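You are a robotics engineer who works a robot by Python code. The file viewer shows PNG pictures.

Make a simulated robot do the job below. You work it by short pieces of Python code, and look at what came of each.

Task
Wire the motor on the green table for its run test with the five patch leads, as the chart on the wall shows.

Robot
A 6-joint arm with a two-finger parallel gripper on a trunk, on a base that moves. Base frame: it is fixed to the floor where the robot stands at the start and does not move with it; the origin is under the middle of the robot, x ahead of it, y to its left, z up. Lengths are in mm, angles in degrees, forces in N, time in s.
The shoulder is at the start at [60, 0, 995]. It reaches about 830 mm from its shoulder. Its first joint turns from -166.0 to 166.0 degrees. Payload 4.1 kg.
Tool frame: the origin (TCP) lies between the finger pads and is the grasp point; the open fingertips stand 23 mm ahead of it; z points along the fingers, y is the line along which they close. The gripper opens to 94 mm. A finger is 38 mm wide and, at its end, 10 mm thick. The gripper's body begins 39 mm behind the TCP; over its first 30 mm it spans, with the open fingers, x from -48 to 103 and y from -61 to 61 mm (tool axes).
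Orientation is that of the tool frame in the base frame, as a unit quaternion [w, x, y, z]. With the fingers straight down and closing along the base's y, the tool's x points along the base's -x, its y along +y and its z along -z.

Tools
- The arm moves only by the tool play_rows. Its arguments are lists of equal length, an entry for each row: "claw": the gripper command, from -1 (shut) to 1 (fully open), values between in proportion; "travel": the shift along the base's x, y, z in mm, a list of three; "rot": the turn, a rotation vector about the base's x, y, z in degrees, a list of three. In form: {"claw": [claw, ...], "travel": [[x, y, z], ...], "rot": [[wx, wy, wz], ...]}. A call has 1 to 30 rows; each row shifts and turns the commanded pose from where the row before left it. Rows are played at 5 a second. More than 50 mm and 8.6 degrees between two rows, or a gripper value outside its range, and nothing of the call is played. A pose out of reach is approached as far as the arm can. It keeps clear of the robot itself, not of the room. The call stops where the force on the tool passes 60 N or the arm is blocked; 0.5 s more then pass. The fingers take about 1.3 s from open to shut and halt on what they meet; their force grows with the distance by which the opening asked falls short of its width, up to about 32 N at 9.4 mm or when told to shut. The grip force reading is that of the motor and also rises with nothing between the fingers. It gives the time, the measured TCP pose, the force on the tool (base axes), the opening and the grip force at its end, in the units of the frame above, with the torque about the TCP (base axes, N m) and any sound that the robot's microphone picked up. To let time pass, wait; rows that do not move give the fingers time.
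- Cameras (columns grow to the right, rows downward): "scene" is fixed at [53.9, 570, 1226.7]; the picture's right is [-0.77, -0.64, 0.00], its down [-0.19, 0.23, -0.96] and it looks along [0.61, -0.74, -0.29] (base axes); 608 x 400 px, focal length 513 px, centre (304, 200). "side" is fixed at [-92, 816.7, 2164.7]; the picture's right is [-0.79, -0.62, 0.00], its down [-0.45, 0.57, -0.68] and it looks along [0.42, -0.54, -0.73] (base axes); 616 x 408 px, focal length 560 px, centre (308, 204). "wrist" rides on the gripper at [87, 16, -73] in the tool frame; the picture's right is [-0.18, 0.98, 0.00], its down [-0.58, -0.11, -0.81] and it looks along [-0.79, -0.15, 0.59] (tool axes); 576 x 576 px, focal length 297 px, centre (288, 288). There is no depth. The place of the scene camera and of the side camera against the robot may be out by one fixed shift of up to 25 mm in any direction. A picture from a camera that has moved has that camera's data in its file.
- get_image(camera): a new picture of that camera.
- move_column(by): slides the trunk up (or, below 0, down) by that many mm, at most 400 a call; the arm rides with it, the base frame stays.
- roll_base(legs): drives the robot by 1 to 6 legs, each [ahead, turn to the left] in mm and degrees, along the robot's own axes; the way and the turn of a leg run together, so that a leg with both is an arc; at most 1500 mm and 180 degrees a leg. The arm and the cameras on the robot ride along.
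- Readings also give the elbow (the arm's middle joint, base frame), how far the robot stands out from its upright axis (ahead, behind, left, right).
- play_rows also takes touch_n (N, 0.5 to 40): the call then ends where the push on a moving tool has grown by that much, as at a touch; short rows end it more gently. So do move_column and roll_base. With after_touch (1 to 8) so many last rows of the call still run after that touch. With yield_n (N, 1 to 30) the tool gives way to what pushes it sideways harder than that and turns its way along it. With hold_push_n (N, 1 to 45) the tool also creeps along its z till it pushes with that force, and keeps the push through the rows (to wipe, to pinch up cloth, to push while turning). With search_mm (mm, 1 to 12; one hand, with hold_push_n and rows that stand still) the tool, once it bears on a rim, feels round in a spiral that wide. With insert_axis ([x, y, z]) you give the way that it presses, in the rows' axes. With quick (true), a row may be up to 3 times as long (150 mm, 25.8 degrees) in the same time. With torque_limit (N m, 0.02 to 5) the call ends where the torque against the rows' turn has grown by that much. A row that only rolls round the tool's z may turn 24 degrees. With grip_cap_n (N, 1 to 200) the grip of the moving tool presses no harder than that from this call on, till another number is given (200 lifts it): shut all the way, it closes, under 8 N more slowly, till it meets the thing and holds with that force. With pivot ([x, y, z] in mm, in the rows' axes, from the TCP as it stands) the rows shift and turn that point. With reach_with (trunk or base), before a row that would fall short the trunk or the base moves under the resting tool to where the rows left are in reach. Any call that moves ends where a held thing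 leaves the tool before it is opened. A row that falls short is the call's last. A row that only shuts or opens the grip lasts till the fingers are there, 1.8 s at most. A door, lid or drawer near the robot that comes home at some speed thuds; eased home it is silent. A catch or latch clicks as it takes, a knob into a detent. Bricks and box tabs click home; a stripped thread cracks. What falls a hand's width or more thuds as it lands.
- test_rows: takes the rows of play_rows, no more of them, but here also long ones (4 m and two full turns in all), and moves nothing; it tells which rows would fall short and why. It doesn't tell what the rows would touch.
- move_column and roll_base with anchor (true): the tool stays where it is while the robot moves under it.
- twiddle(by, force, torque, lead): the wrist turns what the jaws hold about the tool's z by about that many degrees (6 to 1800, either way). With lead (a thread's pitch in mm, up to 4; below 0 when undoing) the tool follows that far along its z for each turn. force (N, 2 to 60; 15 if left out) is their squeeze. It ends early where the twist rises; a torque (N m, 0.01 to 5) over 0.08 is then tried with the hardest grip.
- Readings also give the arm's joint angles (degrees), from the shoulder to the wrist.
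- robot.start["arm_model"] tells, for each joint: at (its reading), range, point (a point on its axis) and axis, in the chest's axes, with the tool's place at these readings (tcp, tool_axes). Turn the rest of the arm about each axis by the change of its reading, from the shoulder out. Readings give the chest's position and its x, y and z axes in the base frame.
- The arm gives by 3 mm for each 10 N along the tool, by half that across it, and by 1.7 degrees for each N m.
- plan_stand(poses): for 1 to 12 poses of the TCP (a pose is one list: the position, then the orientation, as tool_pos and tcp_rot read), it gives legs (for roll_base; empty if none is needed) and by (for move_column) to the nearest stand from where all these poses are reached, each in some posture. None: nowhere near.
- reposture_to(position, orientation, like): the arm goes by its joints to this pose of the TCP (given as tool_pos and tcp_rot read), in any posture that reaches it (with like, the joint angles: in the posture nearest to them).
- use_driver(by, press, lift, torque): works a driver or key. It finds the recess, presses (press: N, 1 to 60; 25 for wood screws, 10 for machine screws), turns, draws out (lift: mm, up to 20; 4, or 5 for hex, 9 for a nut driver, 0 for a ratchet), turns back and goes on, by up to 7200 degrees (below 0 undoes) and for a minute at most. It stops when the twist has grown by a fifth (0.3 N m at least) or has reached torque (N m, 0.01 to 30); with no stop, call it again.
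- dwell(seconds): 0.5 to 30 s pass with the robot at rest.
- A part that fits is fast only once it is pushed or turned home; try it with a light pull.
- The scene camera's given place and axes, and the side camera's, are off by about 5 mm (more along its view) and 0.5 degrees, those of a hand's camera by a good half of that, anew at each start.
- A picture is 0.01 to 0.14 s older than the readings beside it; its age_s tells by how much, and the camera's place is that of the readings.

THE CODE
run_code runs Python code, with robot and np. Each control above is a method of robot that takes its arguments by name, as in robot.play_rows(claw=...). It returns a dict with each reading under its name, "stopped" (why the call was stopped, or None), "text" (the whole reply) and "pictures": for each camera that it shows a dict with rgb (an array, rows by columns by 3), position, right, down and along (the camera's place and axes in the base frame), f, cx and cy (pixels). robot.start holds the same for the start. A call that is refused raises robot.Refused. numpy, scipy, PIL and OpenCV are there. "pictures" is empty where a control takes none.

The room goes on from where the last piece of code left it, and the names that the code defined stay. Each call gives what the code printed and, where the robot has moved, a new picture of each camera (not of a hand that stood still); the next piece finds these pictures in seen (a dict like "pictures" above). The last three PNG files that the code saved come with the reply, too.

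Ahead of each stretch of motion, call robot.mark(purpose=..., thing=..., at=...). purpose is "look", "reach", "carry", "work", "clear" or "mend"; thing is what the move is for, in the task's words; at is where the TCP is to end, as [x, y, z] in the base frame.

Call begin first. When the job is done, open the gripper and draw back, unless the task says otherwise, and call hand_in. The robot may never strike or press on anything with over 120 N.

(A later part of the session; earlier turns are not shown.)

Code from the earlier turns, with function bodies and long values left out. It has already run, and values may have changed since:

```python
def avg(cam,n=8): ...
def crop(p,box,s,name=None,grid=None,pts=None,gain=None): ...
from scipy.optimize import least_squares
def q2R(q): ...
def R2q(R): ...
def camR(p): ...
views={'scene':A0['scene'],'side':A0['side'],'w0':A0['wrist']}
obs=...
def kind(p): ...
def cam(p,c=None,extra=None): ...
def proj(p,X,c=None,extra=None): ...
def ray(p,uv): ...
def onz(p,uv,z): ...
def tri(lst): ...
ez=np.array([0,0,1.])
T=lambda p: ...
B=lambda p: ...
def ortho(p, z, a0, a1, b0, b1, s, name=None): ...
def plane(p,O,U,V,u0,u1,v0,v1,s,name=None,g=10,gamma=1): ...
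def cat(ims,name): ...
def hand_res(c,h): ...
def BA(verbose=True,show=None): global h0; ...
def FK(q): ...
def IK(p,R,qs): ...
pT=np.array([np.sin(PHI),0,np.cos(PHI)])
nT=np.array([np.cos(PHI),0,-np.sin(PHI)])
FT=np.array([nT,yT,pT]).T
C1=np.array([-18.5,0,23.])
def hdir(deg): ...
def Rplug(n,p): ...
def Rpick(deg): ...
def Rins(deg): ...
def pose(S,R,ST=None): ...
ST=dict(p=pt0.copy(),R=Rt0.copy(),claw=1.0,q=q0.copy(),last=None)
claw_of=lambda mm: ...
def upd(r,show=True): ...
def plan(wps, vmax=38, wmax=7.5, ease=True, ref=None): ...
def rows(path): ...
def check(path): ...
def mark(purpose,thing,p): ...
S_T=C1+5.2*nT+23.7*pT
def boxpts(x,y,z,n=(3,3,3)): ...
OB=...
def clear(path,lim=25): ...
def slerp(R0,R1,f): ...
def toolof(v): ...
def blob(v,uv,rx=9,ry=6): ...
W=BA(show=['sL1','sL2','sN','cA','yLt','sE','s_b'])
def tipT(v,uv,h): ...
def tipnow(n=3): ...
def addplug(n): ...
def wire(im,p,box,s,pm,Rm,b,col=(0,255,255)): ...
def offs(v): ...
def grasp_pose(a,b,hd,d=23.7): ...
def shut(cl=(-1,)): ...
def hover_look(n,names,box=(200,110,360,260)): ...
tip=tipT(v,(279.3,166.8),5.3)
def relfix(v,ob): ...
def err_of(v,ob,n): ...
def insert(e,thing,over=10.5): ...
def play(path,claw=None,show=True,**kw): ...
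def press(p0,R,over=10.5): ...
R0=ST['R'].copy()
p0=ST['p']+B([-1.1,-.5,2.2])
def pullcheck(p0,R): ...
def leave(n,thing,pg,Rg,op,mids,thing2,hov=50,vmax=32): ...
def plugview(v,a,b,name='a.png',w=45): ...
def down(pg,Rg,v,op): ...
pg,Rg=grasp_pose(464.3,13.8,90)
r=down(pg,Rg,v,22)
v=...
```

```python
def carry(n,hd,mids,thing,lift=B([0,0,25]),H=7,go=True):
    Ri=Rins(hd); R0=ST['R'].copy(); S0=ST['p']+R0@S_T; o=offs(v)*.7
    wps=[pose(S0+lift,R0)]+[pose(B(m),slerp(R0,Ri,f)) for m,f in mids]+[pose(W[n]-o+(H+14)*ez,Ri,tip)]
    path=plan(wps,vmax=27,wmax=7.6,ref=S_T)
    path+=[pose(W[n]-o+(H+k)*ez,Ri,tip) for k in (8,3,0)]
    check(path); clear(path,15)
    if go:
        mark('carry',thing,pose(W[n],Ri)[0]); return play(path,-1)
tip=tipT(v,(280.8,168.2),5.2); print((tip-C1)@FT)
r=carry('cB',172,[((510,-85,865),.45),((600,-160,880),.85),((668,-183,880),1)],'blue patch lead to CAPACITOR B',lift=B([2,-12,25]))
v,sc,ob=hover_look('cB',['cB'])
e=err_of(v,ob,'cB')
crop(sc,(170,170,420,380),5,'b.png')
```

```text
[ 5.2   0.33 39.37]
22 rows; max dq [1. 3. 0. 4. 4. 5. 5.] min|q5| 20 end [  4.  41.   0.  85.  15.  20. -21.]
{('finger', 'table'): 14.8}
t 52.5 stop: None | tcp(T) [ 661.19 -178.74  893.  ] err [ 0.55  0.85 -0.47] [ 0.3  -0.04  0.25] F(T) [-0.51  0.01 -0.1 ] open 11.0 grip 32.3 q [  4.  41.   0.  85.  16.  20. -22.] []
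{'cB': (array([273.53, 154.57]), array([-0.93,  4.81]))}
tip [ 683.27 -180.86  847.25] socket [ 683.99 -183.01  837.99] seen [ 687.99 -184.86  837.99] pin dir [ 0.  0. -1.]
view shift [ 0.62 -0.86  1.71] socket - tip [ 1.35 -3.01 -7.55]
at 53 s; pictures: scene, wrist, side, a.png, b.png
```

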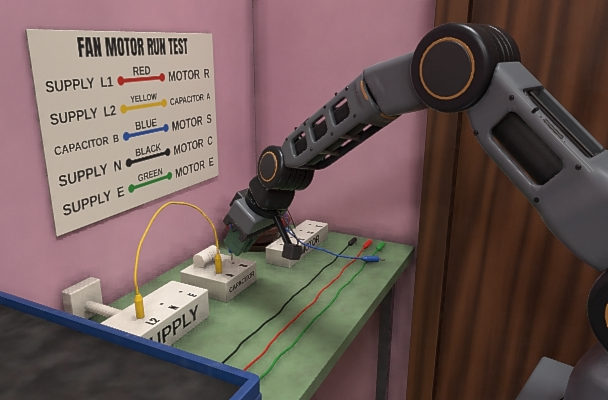

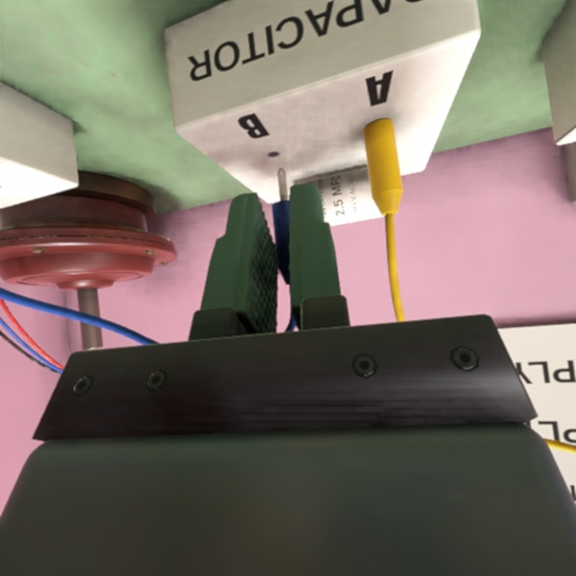

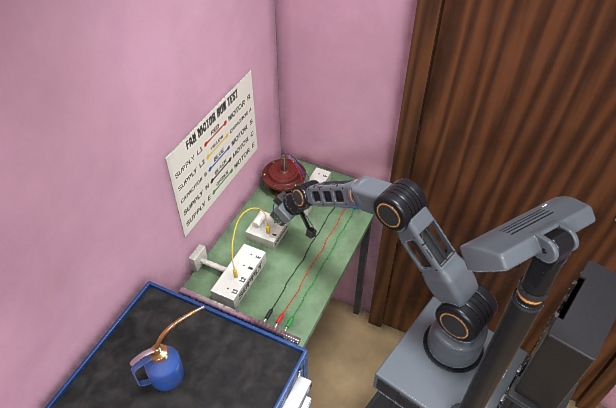

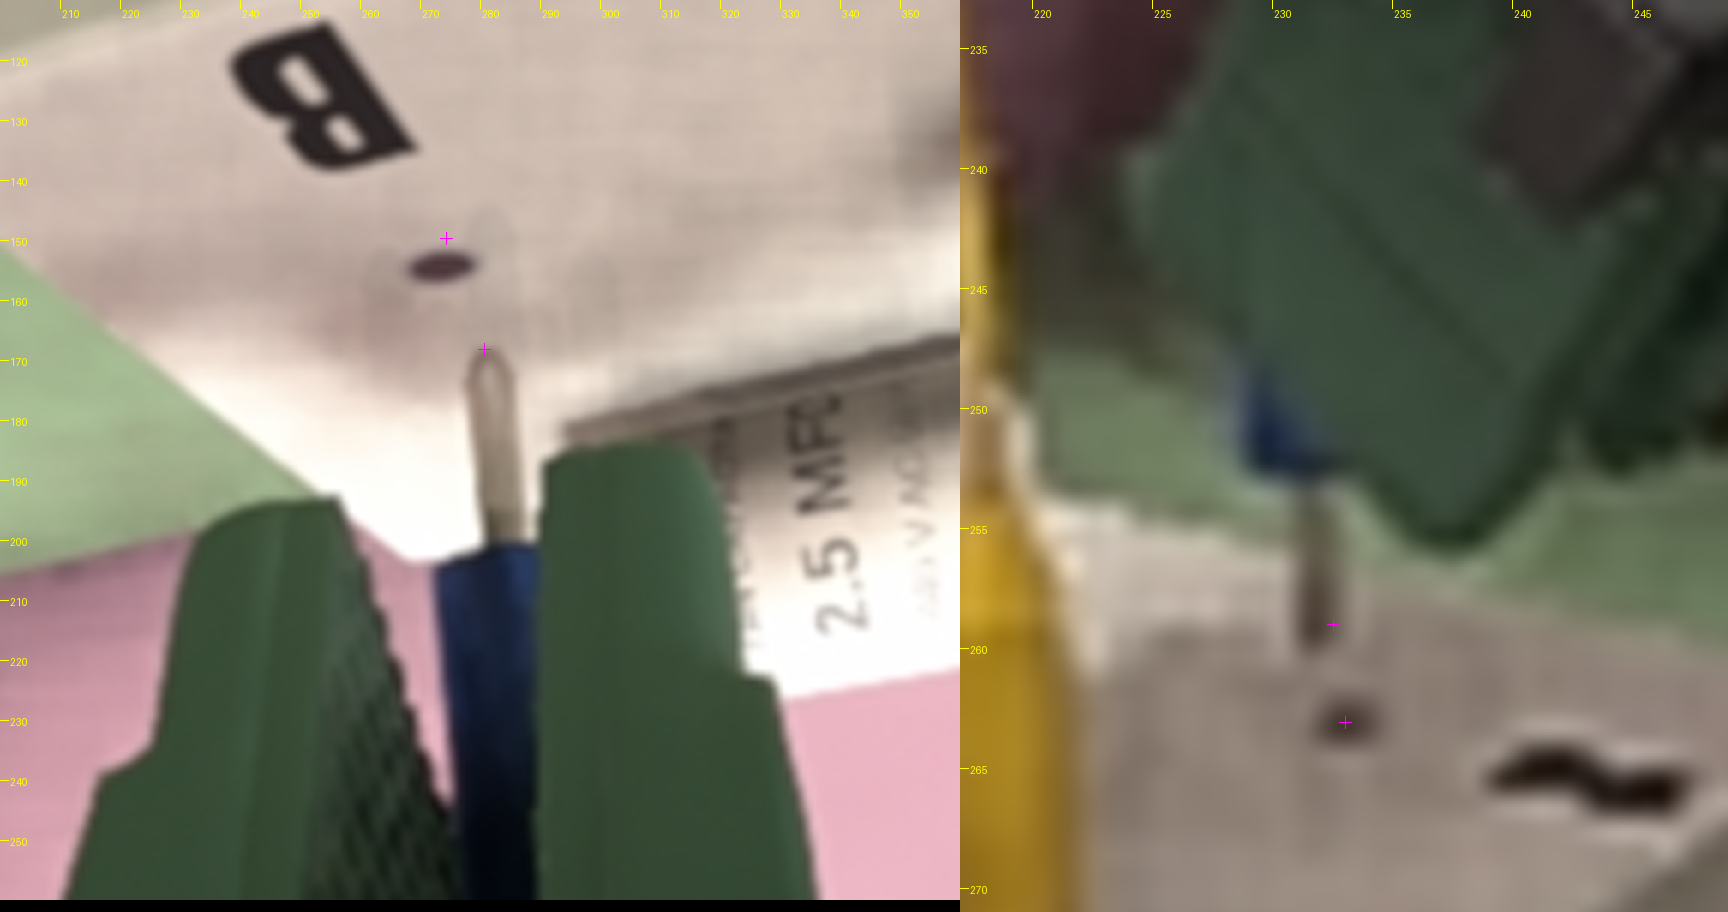

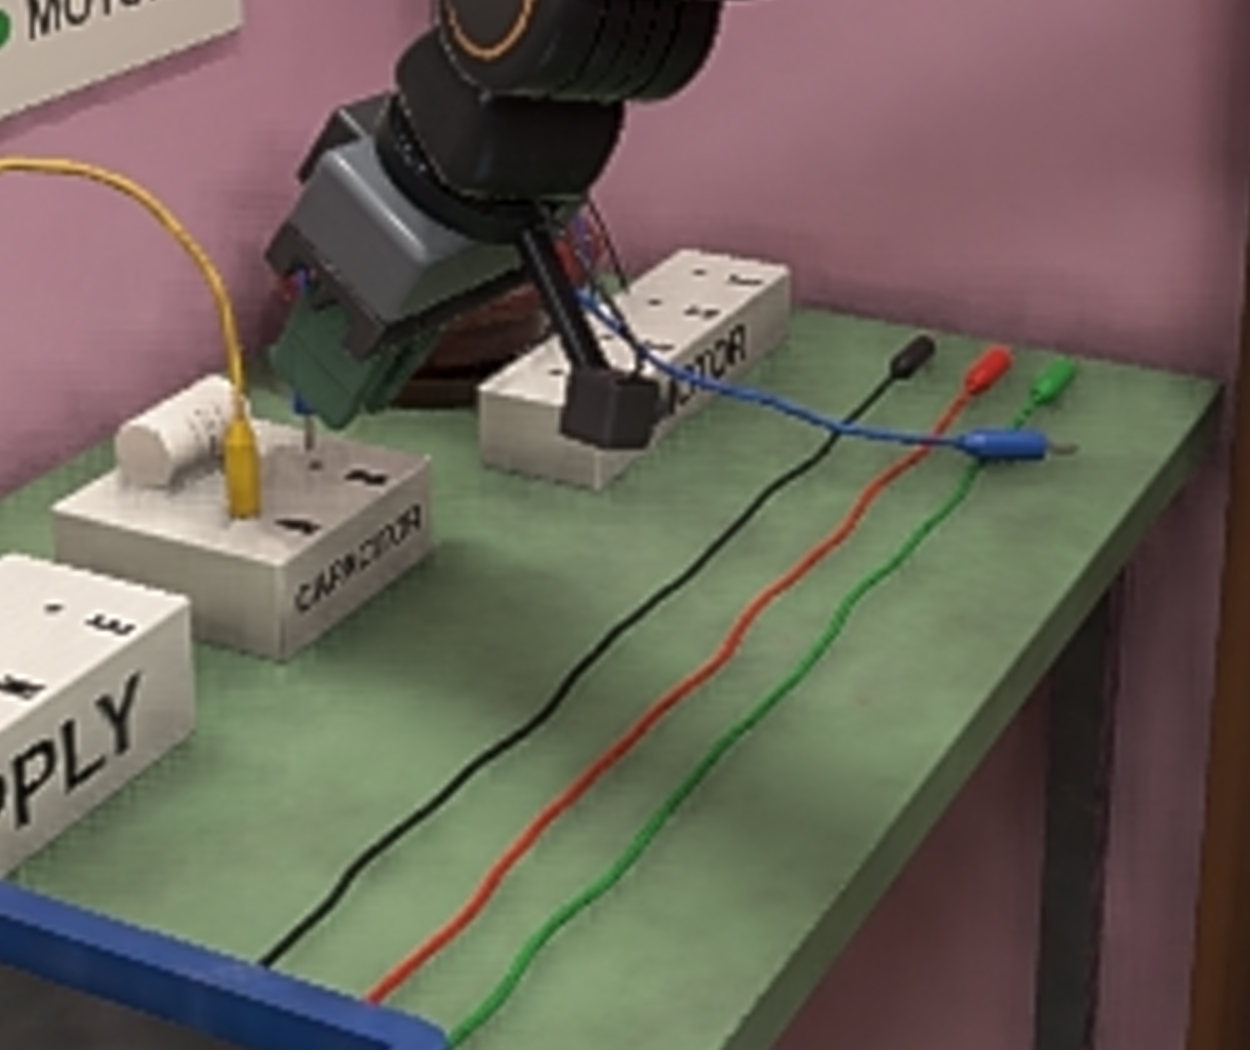

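```python
def err2(v,ob,n,sc,uvt=None):
    pm,Rm=toolof(v); tw=pm+Rm@tip; dr=tw-cam(v)[0]; dr/=np.linalg.norm(dr)
    dread=(ST['mp']+ST['mR']@tip)-tw
    hs=np.array(obs['scene'][n]) if n in obs['scene'] else proj(sc,W[n])
    def f(x):
        d=x[:3]; e=W[n]+d-(tw+x[3]*dr)
        r=[np.concatenate([(proj(v,W[k]+d)-np.array(ob[k]))/.25 for k in ob]),(d+dread/2)/.9,[x[3]/.6]]
        if uvt is not None: r.append((proj(sc,W[n]-e)-proj(sc,W[n])-(np.array(uvt)-hs))/[.25,.6])
        return np.concatenate(r)
    s=least_squares(f,np.zeros(4)); e=W[n]+s.x[:3]-(tw+s.x[3]*dr); print('shift',T(s.x[:3]),s.x[3],'socket - tip',T(e),'res',s.fun); return e
tip=tipT(v,(281.3,168),5.2)
e=err2(v,ob,'cB',sc); e=err2(v,ob,'cB',sc,(231.9,260.2))
print(T(offs(v)))
```

```text
shift [-0.14 -0.64  2.09] 0.0 socket - tip [ 0.56 -3.02 -7.12] res [ 0.08 -0.18  0.6  -0.84  1.32  0.  ]
shift [-0.62 -0.51  2.33] 0.25610769843399417 socket - tip [-0.15 -2.83 -6.78] res [-0.03 -0.2   0.05 -0.82  1.58  0.43  0.56 -0.01]
[0.08 1.08 0.45]
at 53 s; pictures: none, as the robot has not moved
```

```python
def blob2(v,uv,rx=9,up=6,dn=4):
    a=np.asarray(v['rgb']).astype(float).mean(2); u,w=uv
    for it in range(3):
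        x0,y0=int(round(u-rx)),int(round(w-up)); sub=a[y0:y0+up+dn,x0:x0+2*rx]
        bg=np.percentile(sub,65); m=np.clip((bg-sub)/(bg-sub.min())-.3,0,.4)
        yy,xx=np.mgrid[:up+dn,:2*rx]; u=x0+.5+(m*xx).sum()/m.sum(); w=y0+.5+(m*yy).sum()/m.sum()
    return (round(u,2),round(w,2))
def nudge(e,n,thing,H=3.8):
    p=ST['p']+e+H*ez; R=ST['R'].copy(); mark('work',thing,p-(H+15)*ez)
    r=play([(p+(-e[2]-H)*.45*ez,R),(p,R)],-1)
    v=avg('wrist',5); sc=avg('scene',4); pm,Rm=toolof(v); tw=pm+Rm@tip
    ob={n:blob2(v,proj(v,tw-(H+.5)*ez))}
    a=crop(v,(250,140,315,210),13,grid=10,pts=[ob[n],proj(v,tw),proj(v,tw-H*ez)])
    u=proj(sc,W[n]); b=crop(sc,(u[0]-16,u[1]-30,u[0]+16,u[1]+8),24,grid=5,pts=[u])
    cat([a,b],'a.png')
    return v,sc,ob
v,sc,ob=nudge(e,'cB','blue patch lead into CAPACITOR B')
e=err2(v,ob,'cB',sc)
```

```text
t 53.6 stop: None | tcp(T) [ 662.27 -181.65  890.8 ] err [1.78 0.77 0.31] [ 0.3  -0.04  0.25] F(T) [-0.23 -0.56 -0.1 ] open 11.0 grip 31.5 q [  4.  41.   0.  85.  17.  20. -23.] []
shift [-0.41 -0.29  0.94] 0.0 socket - tip [-0.35  0.36 -4.42] res [ 0.03 -0.12  0.44 -0.41  0.95  0.  ]
at 54 s; pictures: scene, wrist, side, a.png
```

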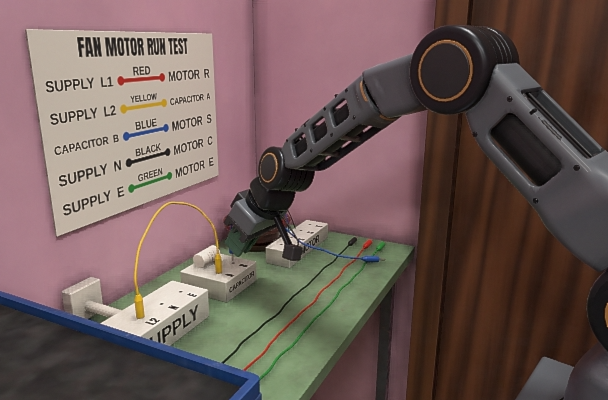

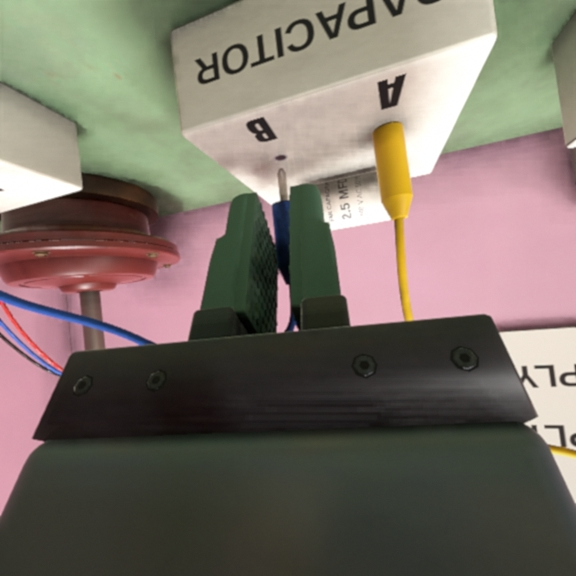

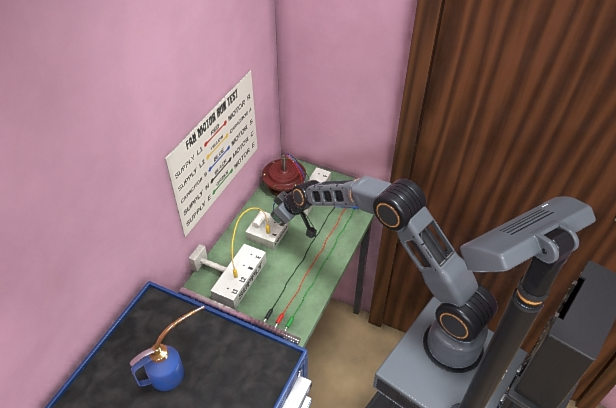

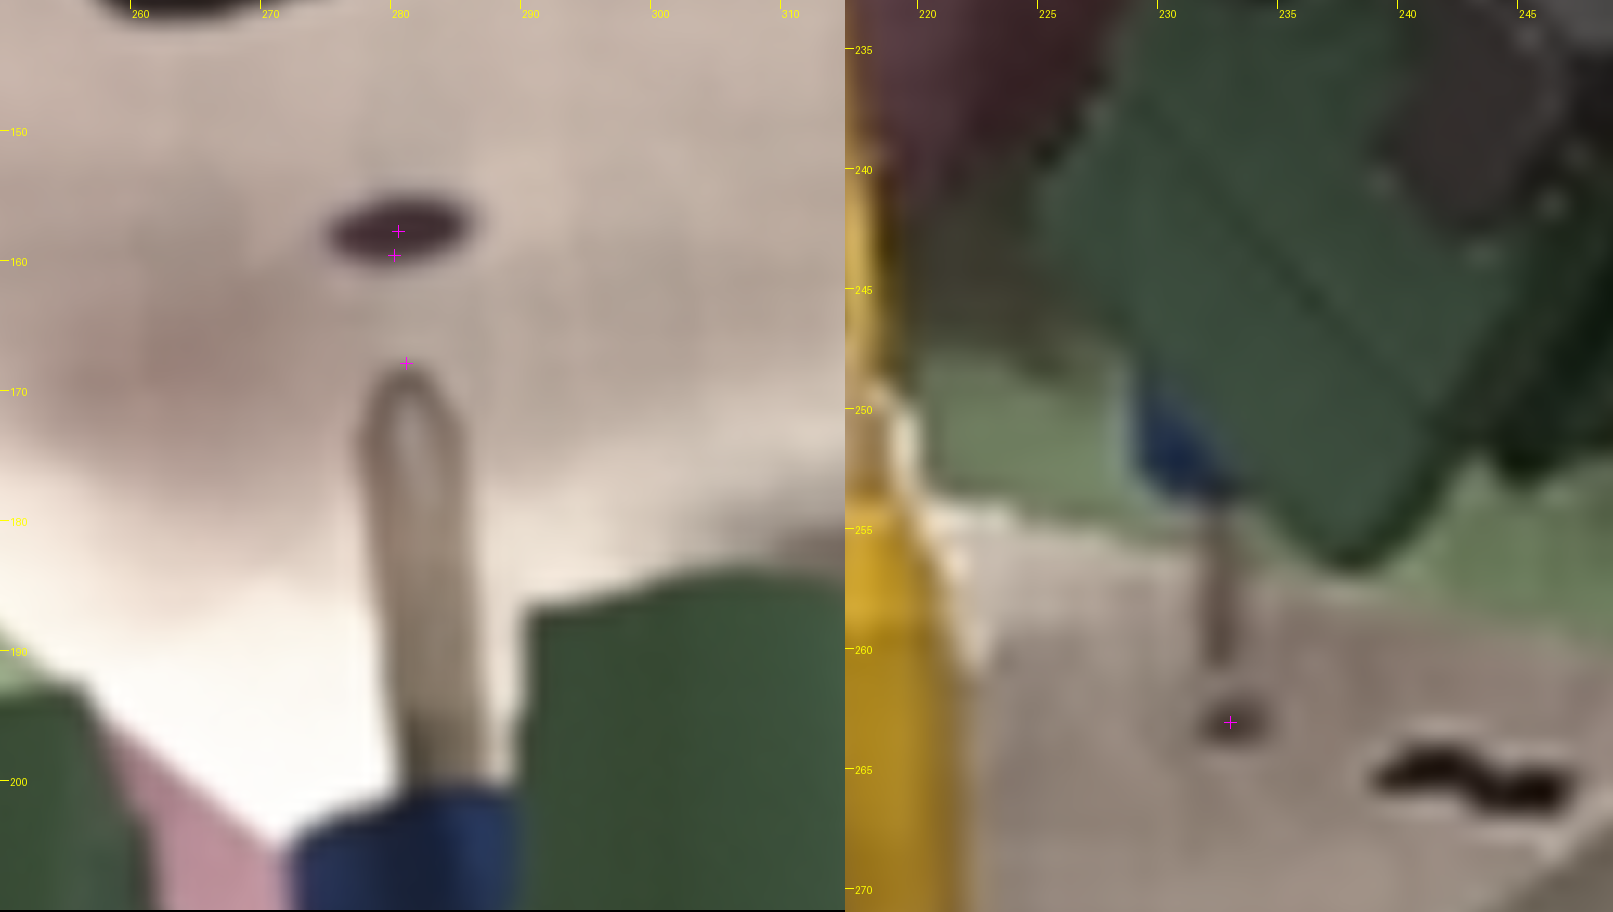

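```python
def insert(e):
    R=ST['R'].copy(); H=-e[2]; p0=ST['p']+np.array([e[0],e[1],0])-H*ez
    r=play([(p0+k*ez,R) for k in (1.5,-1,-3.5,-6,-8)],-1,touch_n=9)
    if r['stopped']: print('STOPPED early'); return False,p0,R
    return press(p0,R),p0,R
e=err2(v,ob,'cB',sc,(232.55,260.9))
ok,p0,R0=insert(e)
```

```text
shift [-0.93 -0.16  1.19] 0.2612174432997574 socket - tip [-1.1   0.54 -4.06] res [-0.07 -0.13 -0.15 -0.4   1.23  0.44  0.55 -0.2 ]
t 54.9 stop: None | tcp(T) [ 660.05 -181.04  881.  ] err [0.65 0.83 2.57] [ 0.3  -0.04  0.25] F(T) [0.01 0.92 4.4 ] open 11.0 grip 31.9 q [  4.  42.   0.  86.  18.  18. -25.] []
t 56.3 stop: None | tcp(T) [ 658.11 -180.08  870.7 ] err [-0.29  1.65  9.77] [ 0.14 -1.28  0.18] F(T) [ 0.15  2.43 16.  ] open 11.0 grip 31.5 q [  4.  43.   0.  87.  21.  16. -28.] [('heard', 'snap')]
snap True tip z 823.7827154452687 823.5869614961856
at 56 s; pictures: scene, wrist, side, b.png
```

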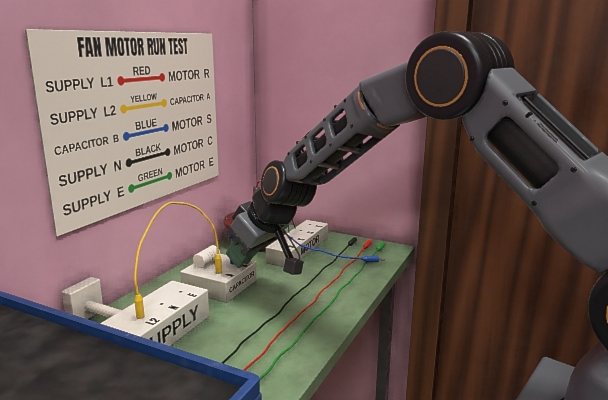

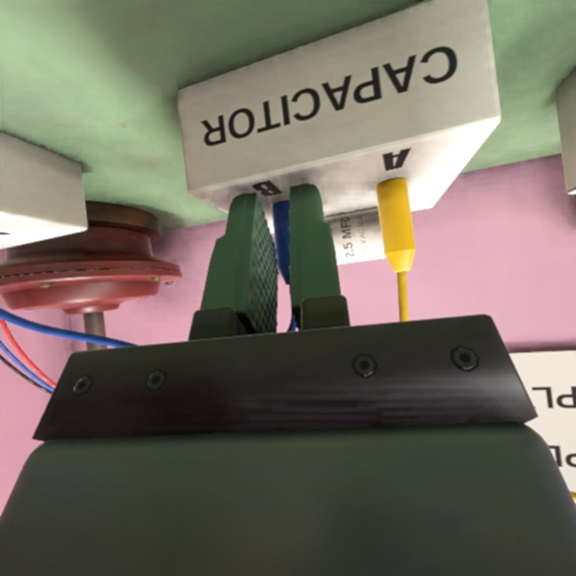

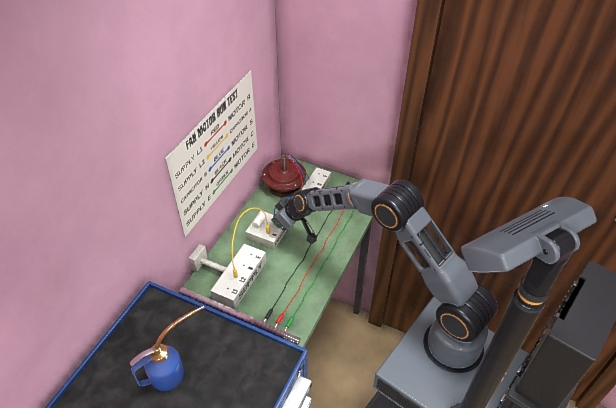

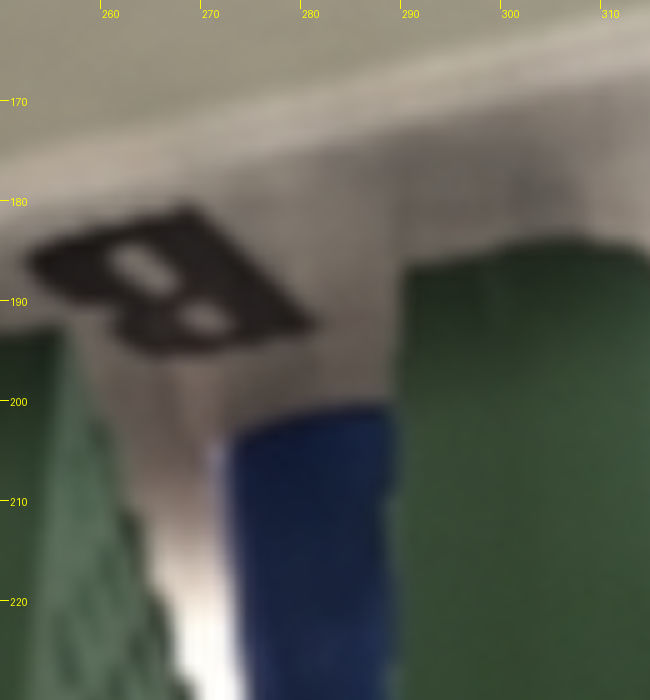

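```python
pullcheck(p0,R0)
sc=avg('scene',6); sd=avg('side',4)
ortho(sc,806.5,420,580,-450,-280,6,'a.png'); crop(sc,(320,225,410,290),14,'c.png',grid=10)
```

```text
t 57.1 stop: None | tcp(T) [ 659.2  -180.23  870.7 ] err [-0.19  1.64 -2.73] [0.29 0.17 0.25] F(T) [ 2.5   0.15 -4.7 ] open 11.0 grip 31.7 q [  4.  43.   0.  86.  19.  18. -26.] []
pull -4.7 tip z 822.7505891731835 822.9974141348135
at 57 s; pictures: scene, wrist, side, b.png, a.png, c.png
```

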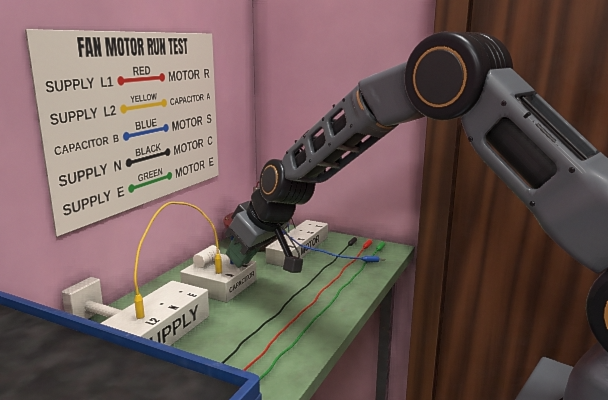

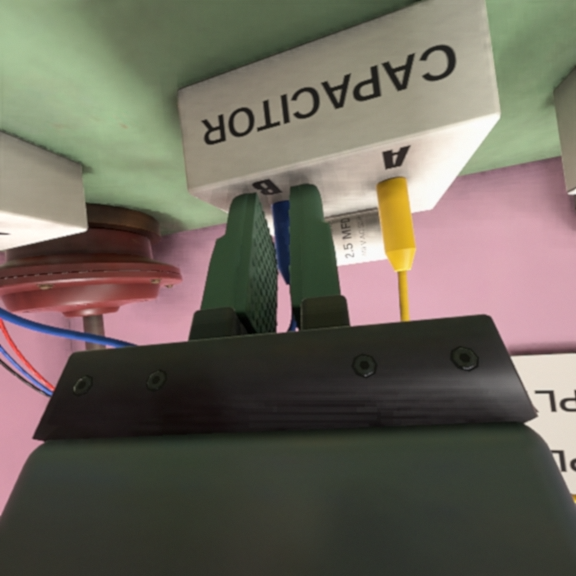

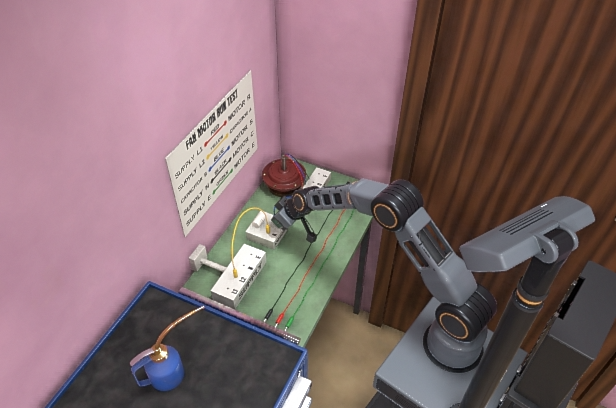

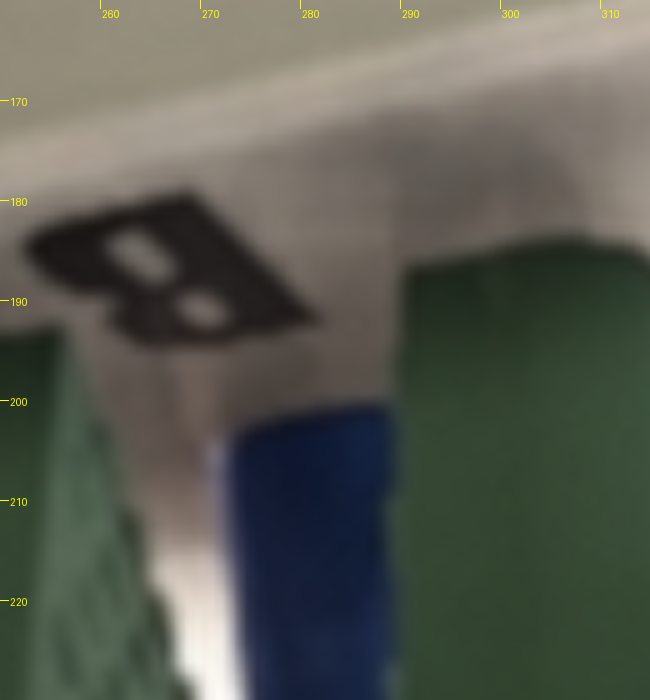

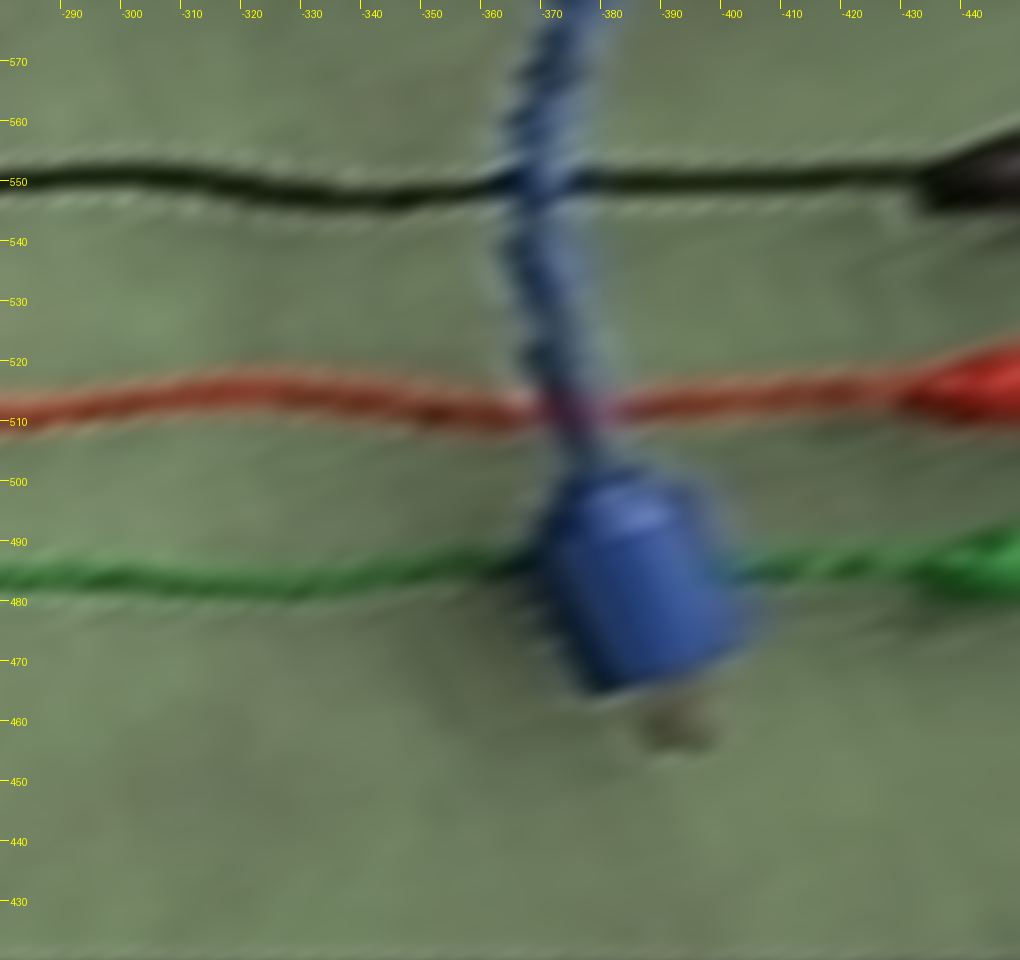

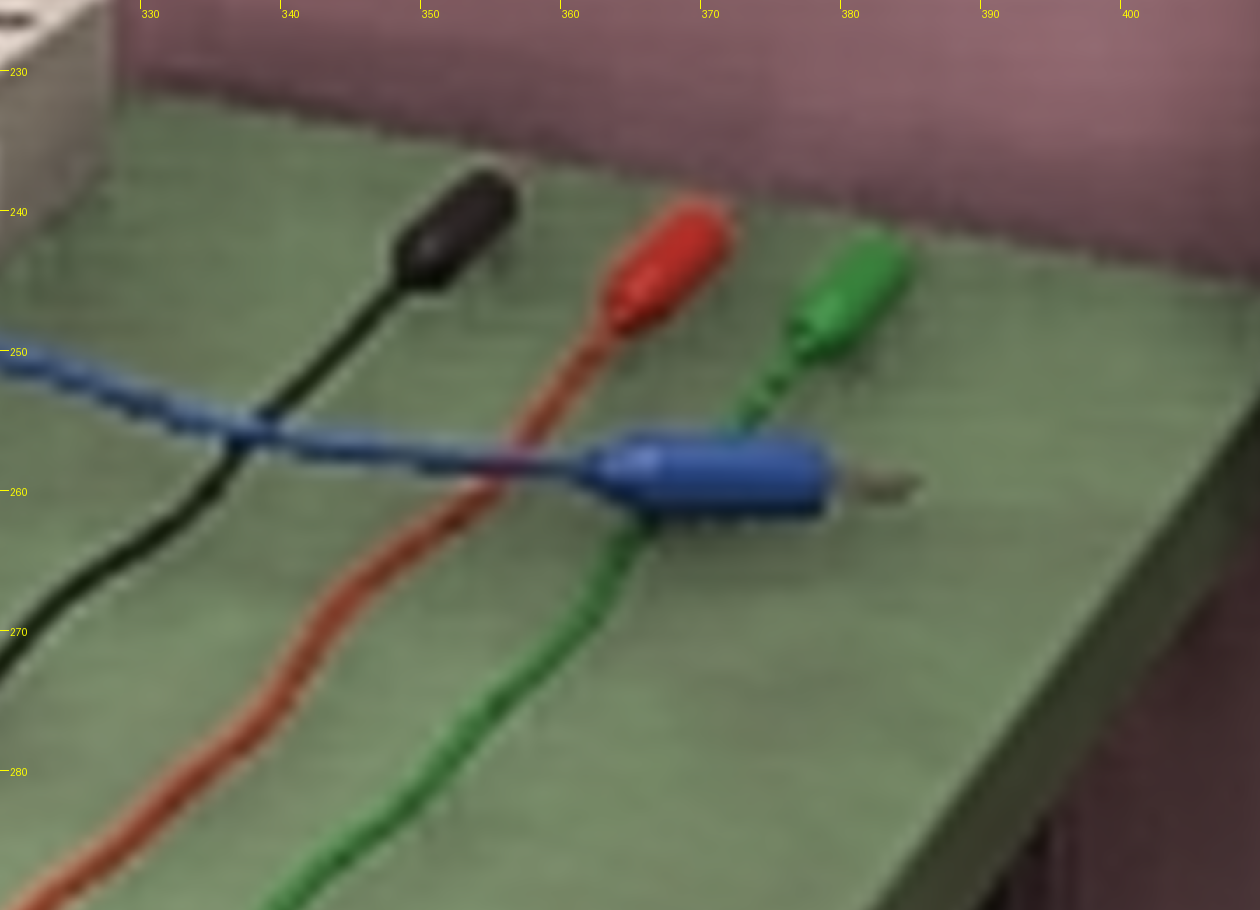

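```python
print(T(onz(sc,(379.2,259.1),809)),T(onz(sc,(362.5,258.4),809)),T(onz(sc,(379.2,259.1),806)))
OB['motor']=((678,826),(-457,-308),(0,885)); OB['mwires']=((668,760),(-410,-355),(0,945))
for hd in(-145,-155,-162):
    pg,Rg=grasp_pose(466,-385,hd); pg=pg+4*ez
    R=ST['R'];pn=ST['p']
    path=plan([(pn+35*R@nT+28*ez,R),(B([550,-280,940]),slerp(R,Rg,.45)),(pg+62*ez,Rg),(pg,Rg)],vmax=32,wmax=7.7); check(path); clear(path,40)
    tr,ro=rows(path); print(robot.test_rows(claw=[0]*len(tr),travel=tr,rot=ro)['text'])
```

```text
[ 465.74 -387.2   809.  ] [ 497.49 -375.23  809.  ] [ 467.78 -393.82  806.  ]
18 rows; max dq [2. 5. 0. 5. 9. 9. 5.] min|q5| 17 end [ 13.  70.   0.  50. -46.  93. -49.]
{('finger', 'cap'): 17.7, ('finger', 'can'): 36.6, ('finger', 'plug_cA'): 17.2, ('finger', 'table'): 3.6, ('block', 'table'): 17.7, ('body', 'table'): 31.8, ('body', 'mbox'): 36.8, ('flange', 'mbox'): 34.2, ('block', 'mbox'): 36.7}
every row is in reach
17 rows; max dq [ 2.  5.  0.  6.  9. 10.  5.] min|q5| 17 end [ 15.  79.   0.  32. -42. 105. -50.]
{('finger', 'cap'): 18.1, ('finger', 'can'): 37.2, ('finger', 'plug_cA'): 17.1, ('flange', 'mwires'): 17.4, ('finger', 'table'): 3.6, ('flange', 'mbox'): 27.7, ('flange', 'motor'): 24.6, ('block', 'table'): 17.7, ('block', 'mbox'): 28.4, ('body', 'table'): 31.8, ('body', 'mbox'): 35.1}
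every row is in reach
17 rows; max dq [ 2. 10.  0. 15.  9. 10.  8.] min|q5| 17 end [ 16.  89.   0.  13. -42. 115. -52.]
{('finger', 'cap'): 17.9, ('finger', 'can'): 37.0, ('finger', 'plug_cA'): 17.1, ('flange', 'mwires'): 0.0, ('finger', 'table'): 3.6, ('flange', 'mbox'): 25.1, ('flange', 'motor'): 19.8, ('block', 'table'): 17.7, ('block', 'mbox'): 24.8, ('body', 'table'): 31.8, ('body', 'mbox'): 35.0}
would fall short: row 14 (row 14: joint 5 at its end (1 is at the shoulder); short by 6.0 mm and 4.0 degrees; no clear posture reaches the last pose from here; it does with the base 100.0 mm ahead and 0.0 to the left; it does with the tool turned by [-15.0, -9.0, 25.0] degrees about the base axes; with reach_with the robot looks for a place from which the rows are in reach)
at 57 s; pictures: scene, wrist, side
```

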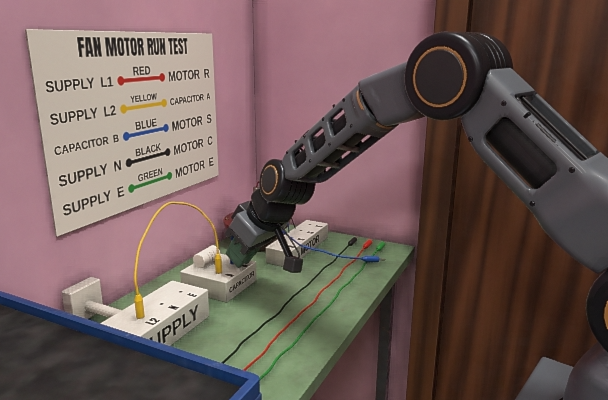

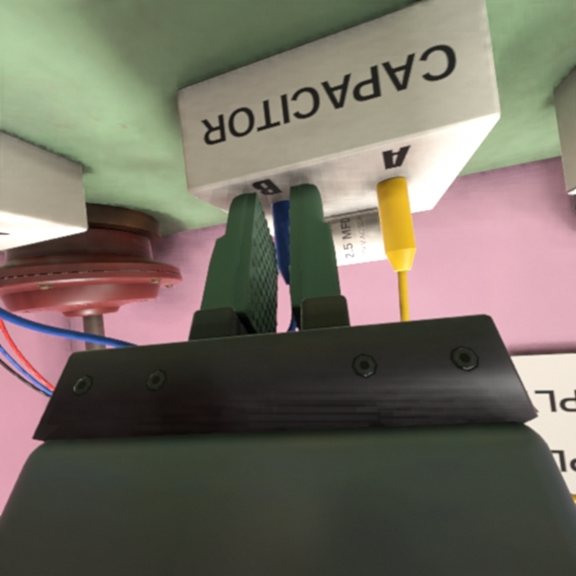

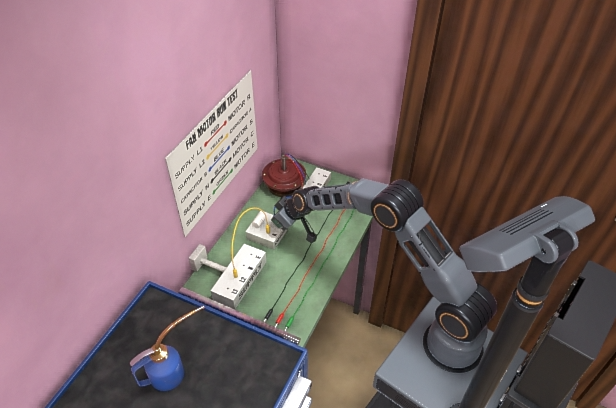

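```python
pg,Rg=grasp_pose(467,-390,-149); pg=pg+4*ez
v=leave('cB','blue patch lead, first plug',pg,Rg,24,[((555,-250,950),.35)],'blue patch lead, second plug',hov=45)
sc=avg('scene',6); sd=avg('side',4)
crop(v,(220,150,380,330),6,'a.png',grid=10); crop(sc,(330,225,410,290),14,'c.png',grid=10); print(T(offs(v)))
ortho(v,808,430,540,-440,-330,8,'b.png')
```

```text
16 rows; max dq [ 2.  5.  0.  5.  9. 10.  5.] min|q5| 17 end [ 14.  69.   0.  44. -45. 100. -53.]
{('finger', 'plug_cB'): 3.1}
t 58.3 stop: None | tcp(T) [ 658.76 -181.26  871.7 ] err [-0.63  0.61 -1.73] [0.29 0.17 0.25] F(T) [0.02 0.1  0.4 ] open 25.8 grip 0.1 q [  4.  43.   0.  86.  19.  18. -26.] []
t 62.0 stop: None | tcp(T) [ 494.76 -373.41  877.3 ] err [0.39 0.15 0.35] [ 0.25  0.55 -0.32] F(T) [-0.07 -0.29 -1.2 ] open 23.5 grip 0.1 q [ 14.  70.   0.  42. -45. 101. -54.] []
[0.05 0.56 0.06]
at 62 s; pictures: scene, wrist, side, a.png, c.png, b.png
```

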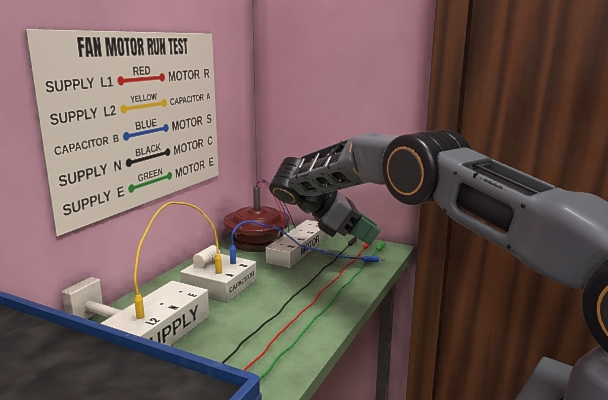

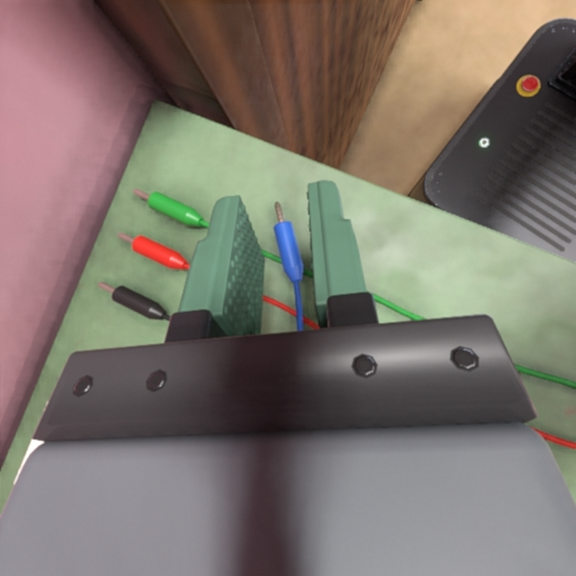

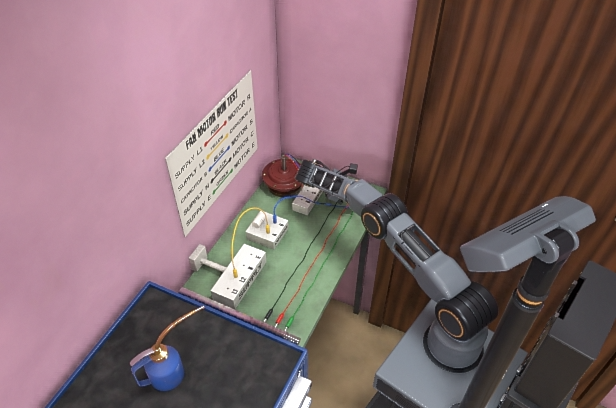

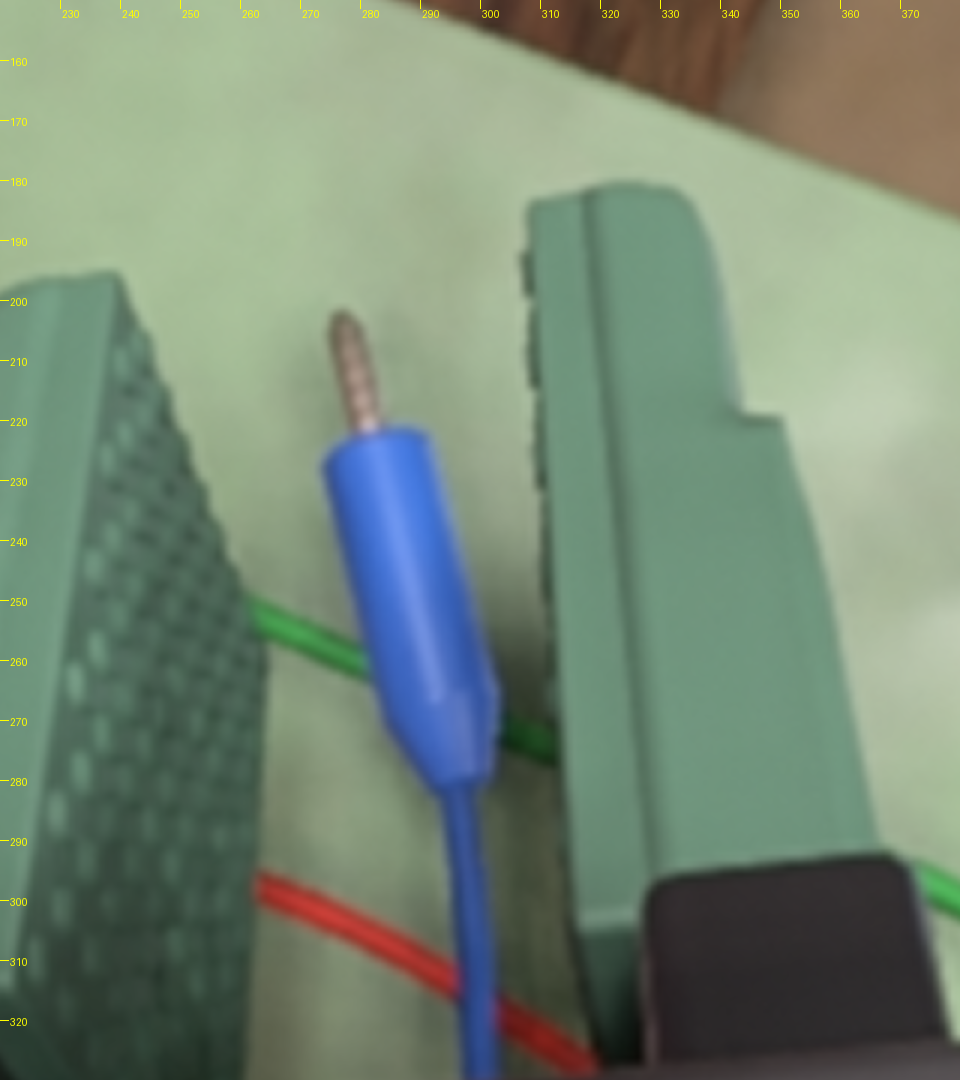

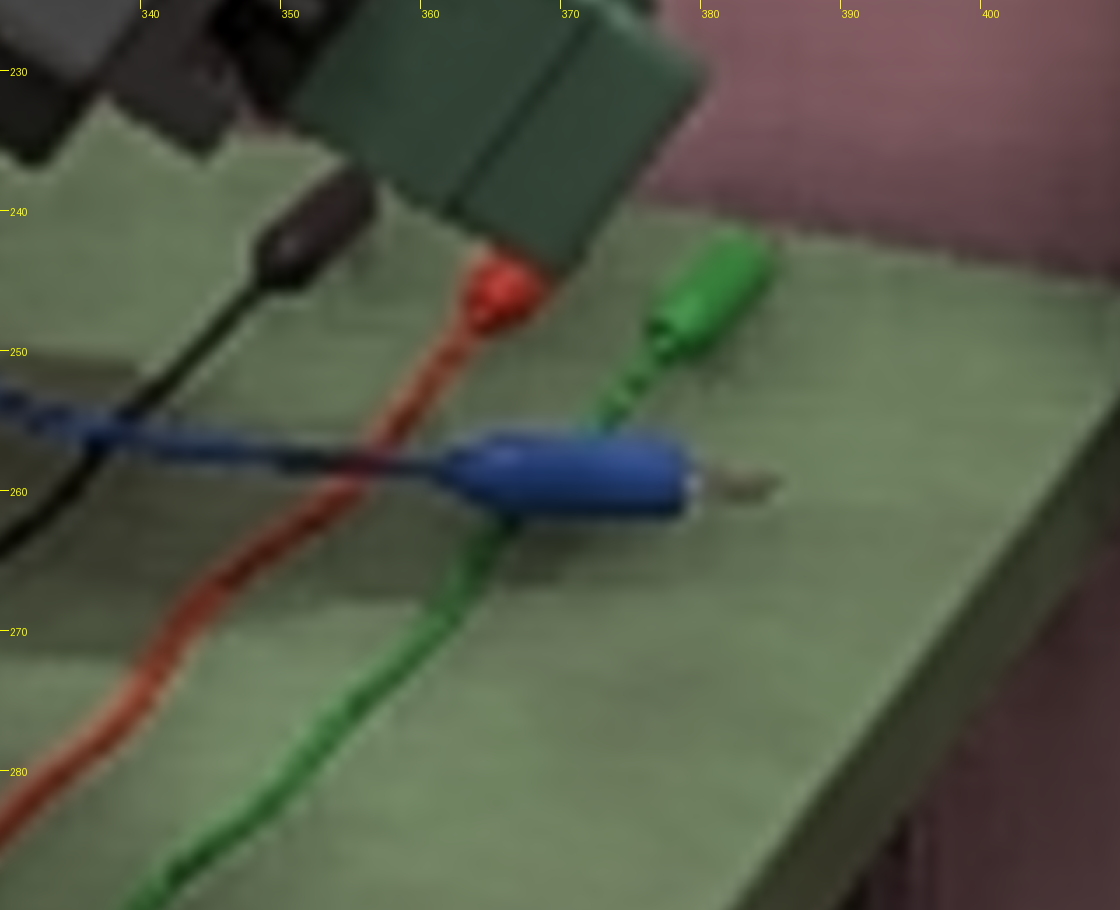

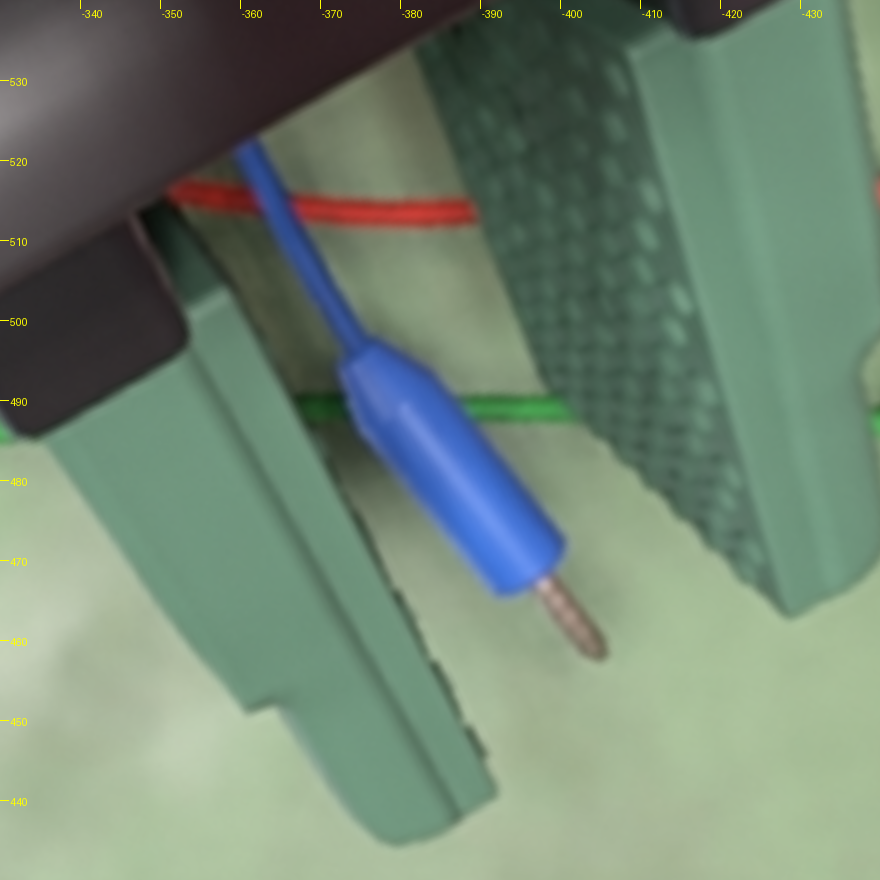

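```python
Pt=tri([(v,(276.8,201.5)),(sc,(385.7,259.5))]);Ps=tri([(v,(282.8,225)),(sc,(379,259.1))]);Pr=tri([(v,(296.2,281)),(sc,(361.5,258.4))])
print(T(Pt),T(Ps),T(Pr),np.linalg.norm(Pt-Pr)); u=(Pt-Pr)/np.linalg.norm(Pt-Pr); uT=T(u); print('heading',np.degrees(np.arctan2(uT[1],uT[0])),'pitch',np.degrees(np.arcsin(uT[2])))
views['w5']=v
ortho(v,805.2,450,580,-520,-400,8,'b.png')
g=onz(v,(175,209),805.2); print(T(g),proj(sc,g)); crop(sc,(340,230,400,270),20,'c.png',grid=5,pts=[proj(sc,x) for x in (g,Pt,Ps,Pr)])
```

```text
[ 456.95 -406.74  802.41] [ 468.75 -396.87  804.69] [ 497.64 -374.27  809.32] 52.51307714269194
heading -141.4020992041214 pitch -7.565134440978905
[ 486.01 -466.12  805.2 ] [381.67 246.02]
at 62 s; pictures: b.png, c.png
```

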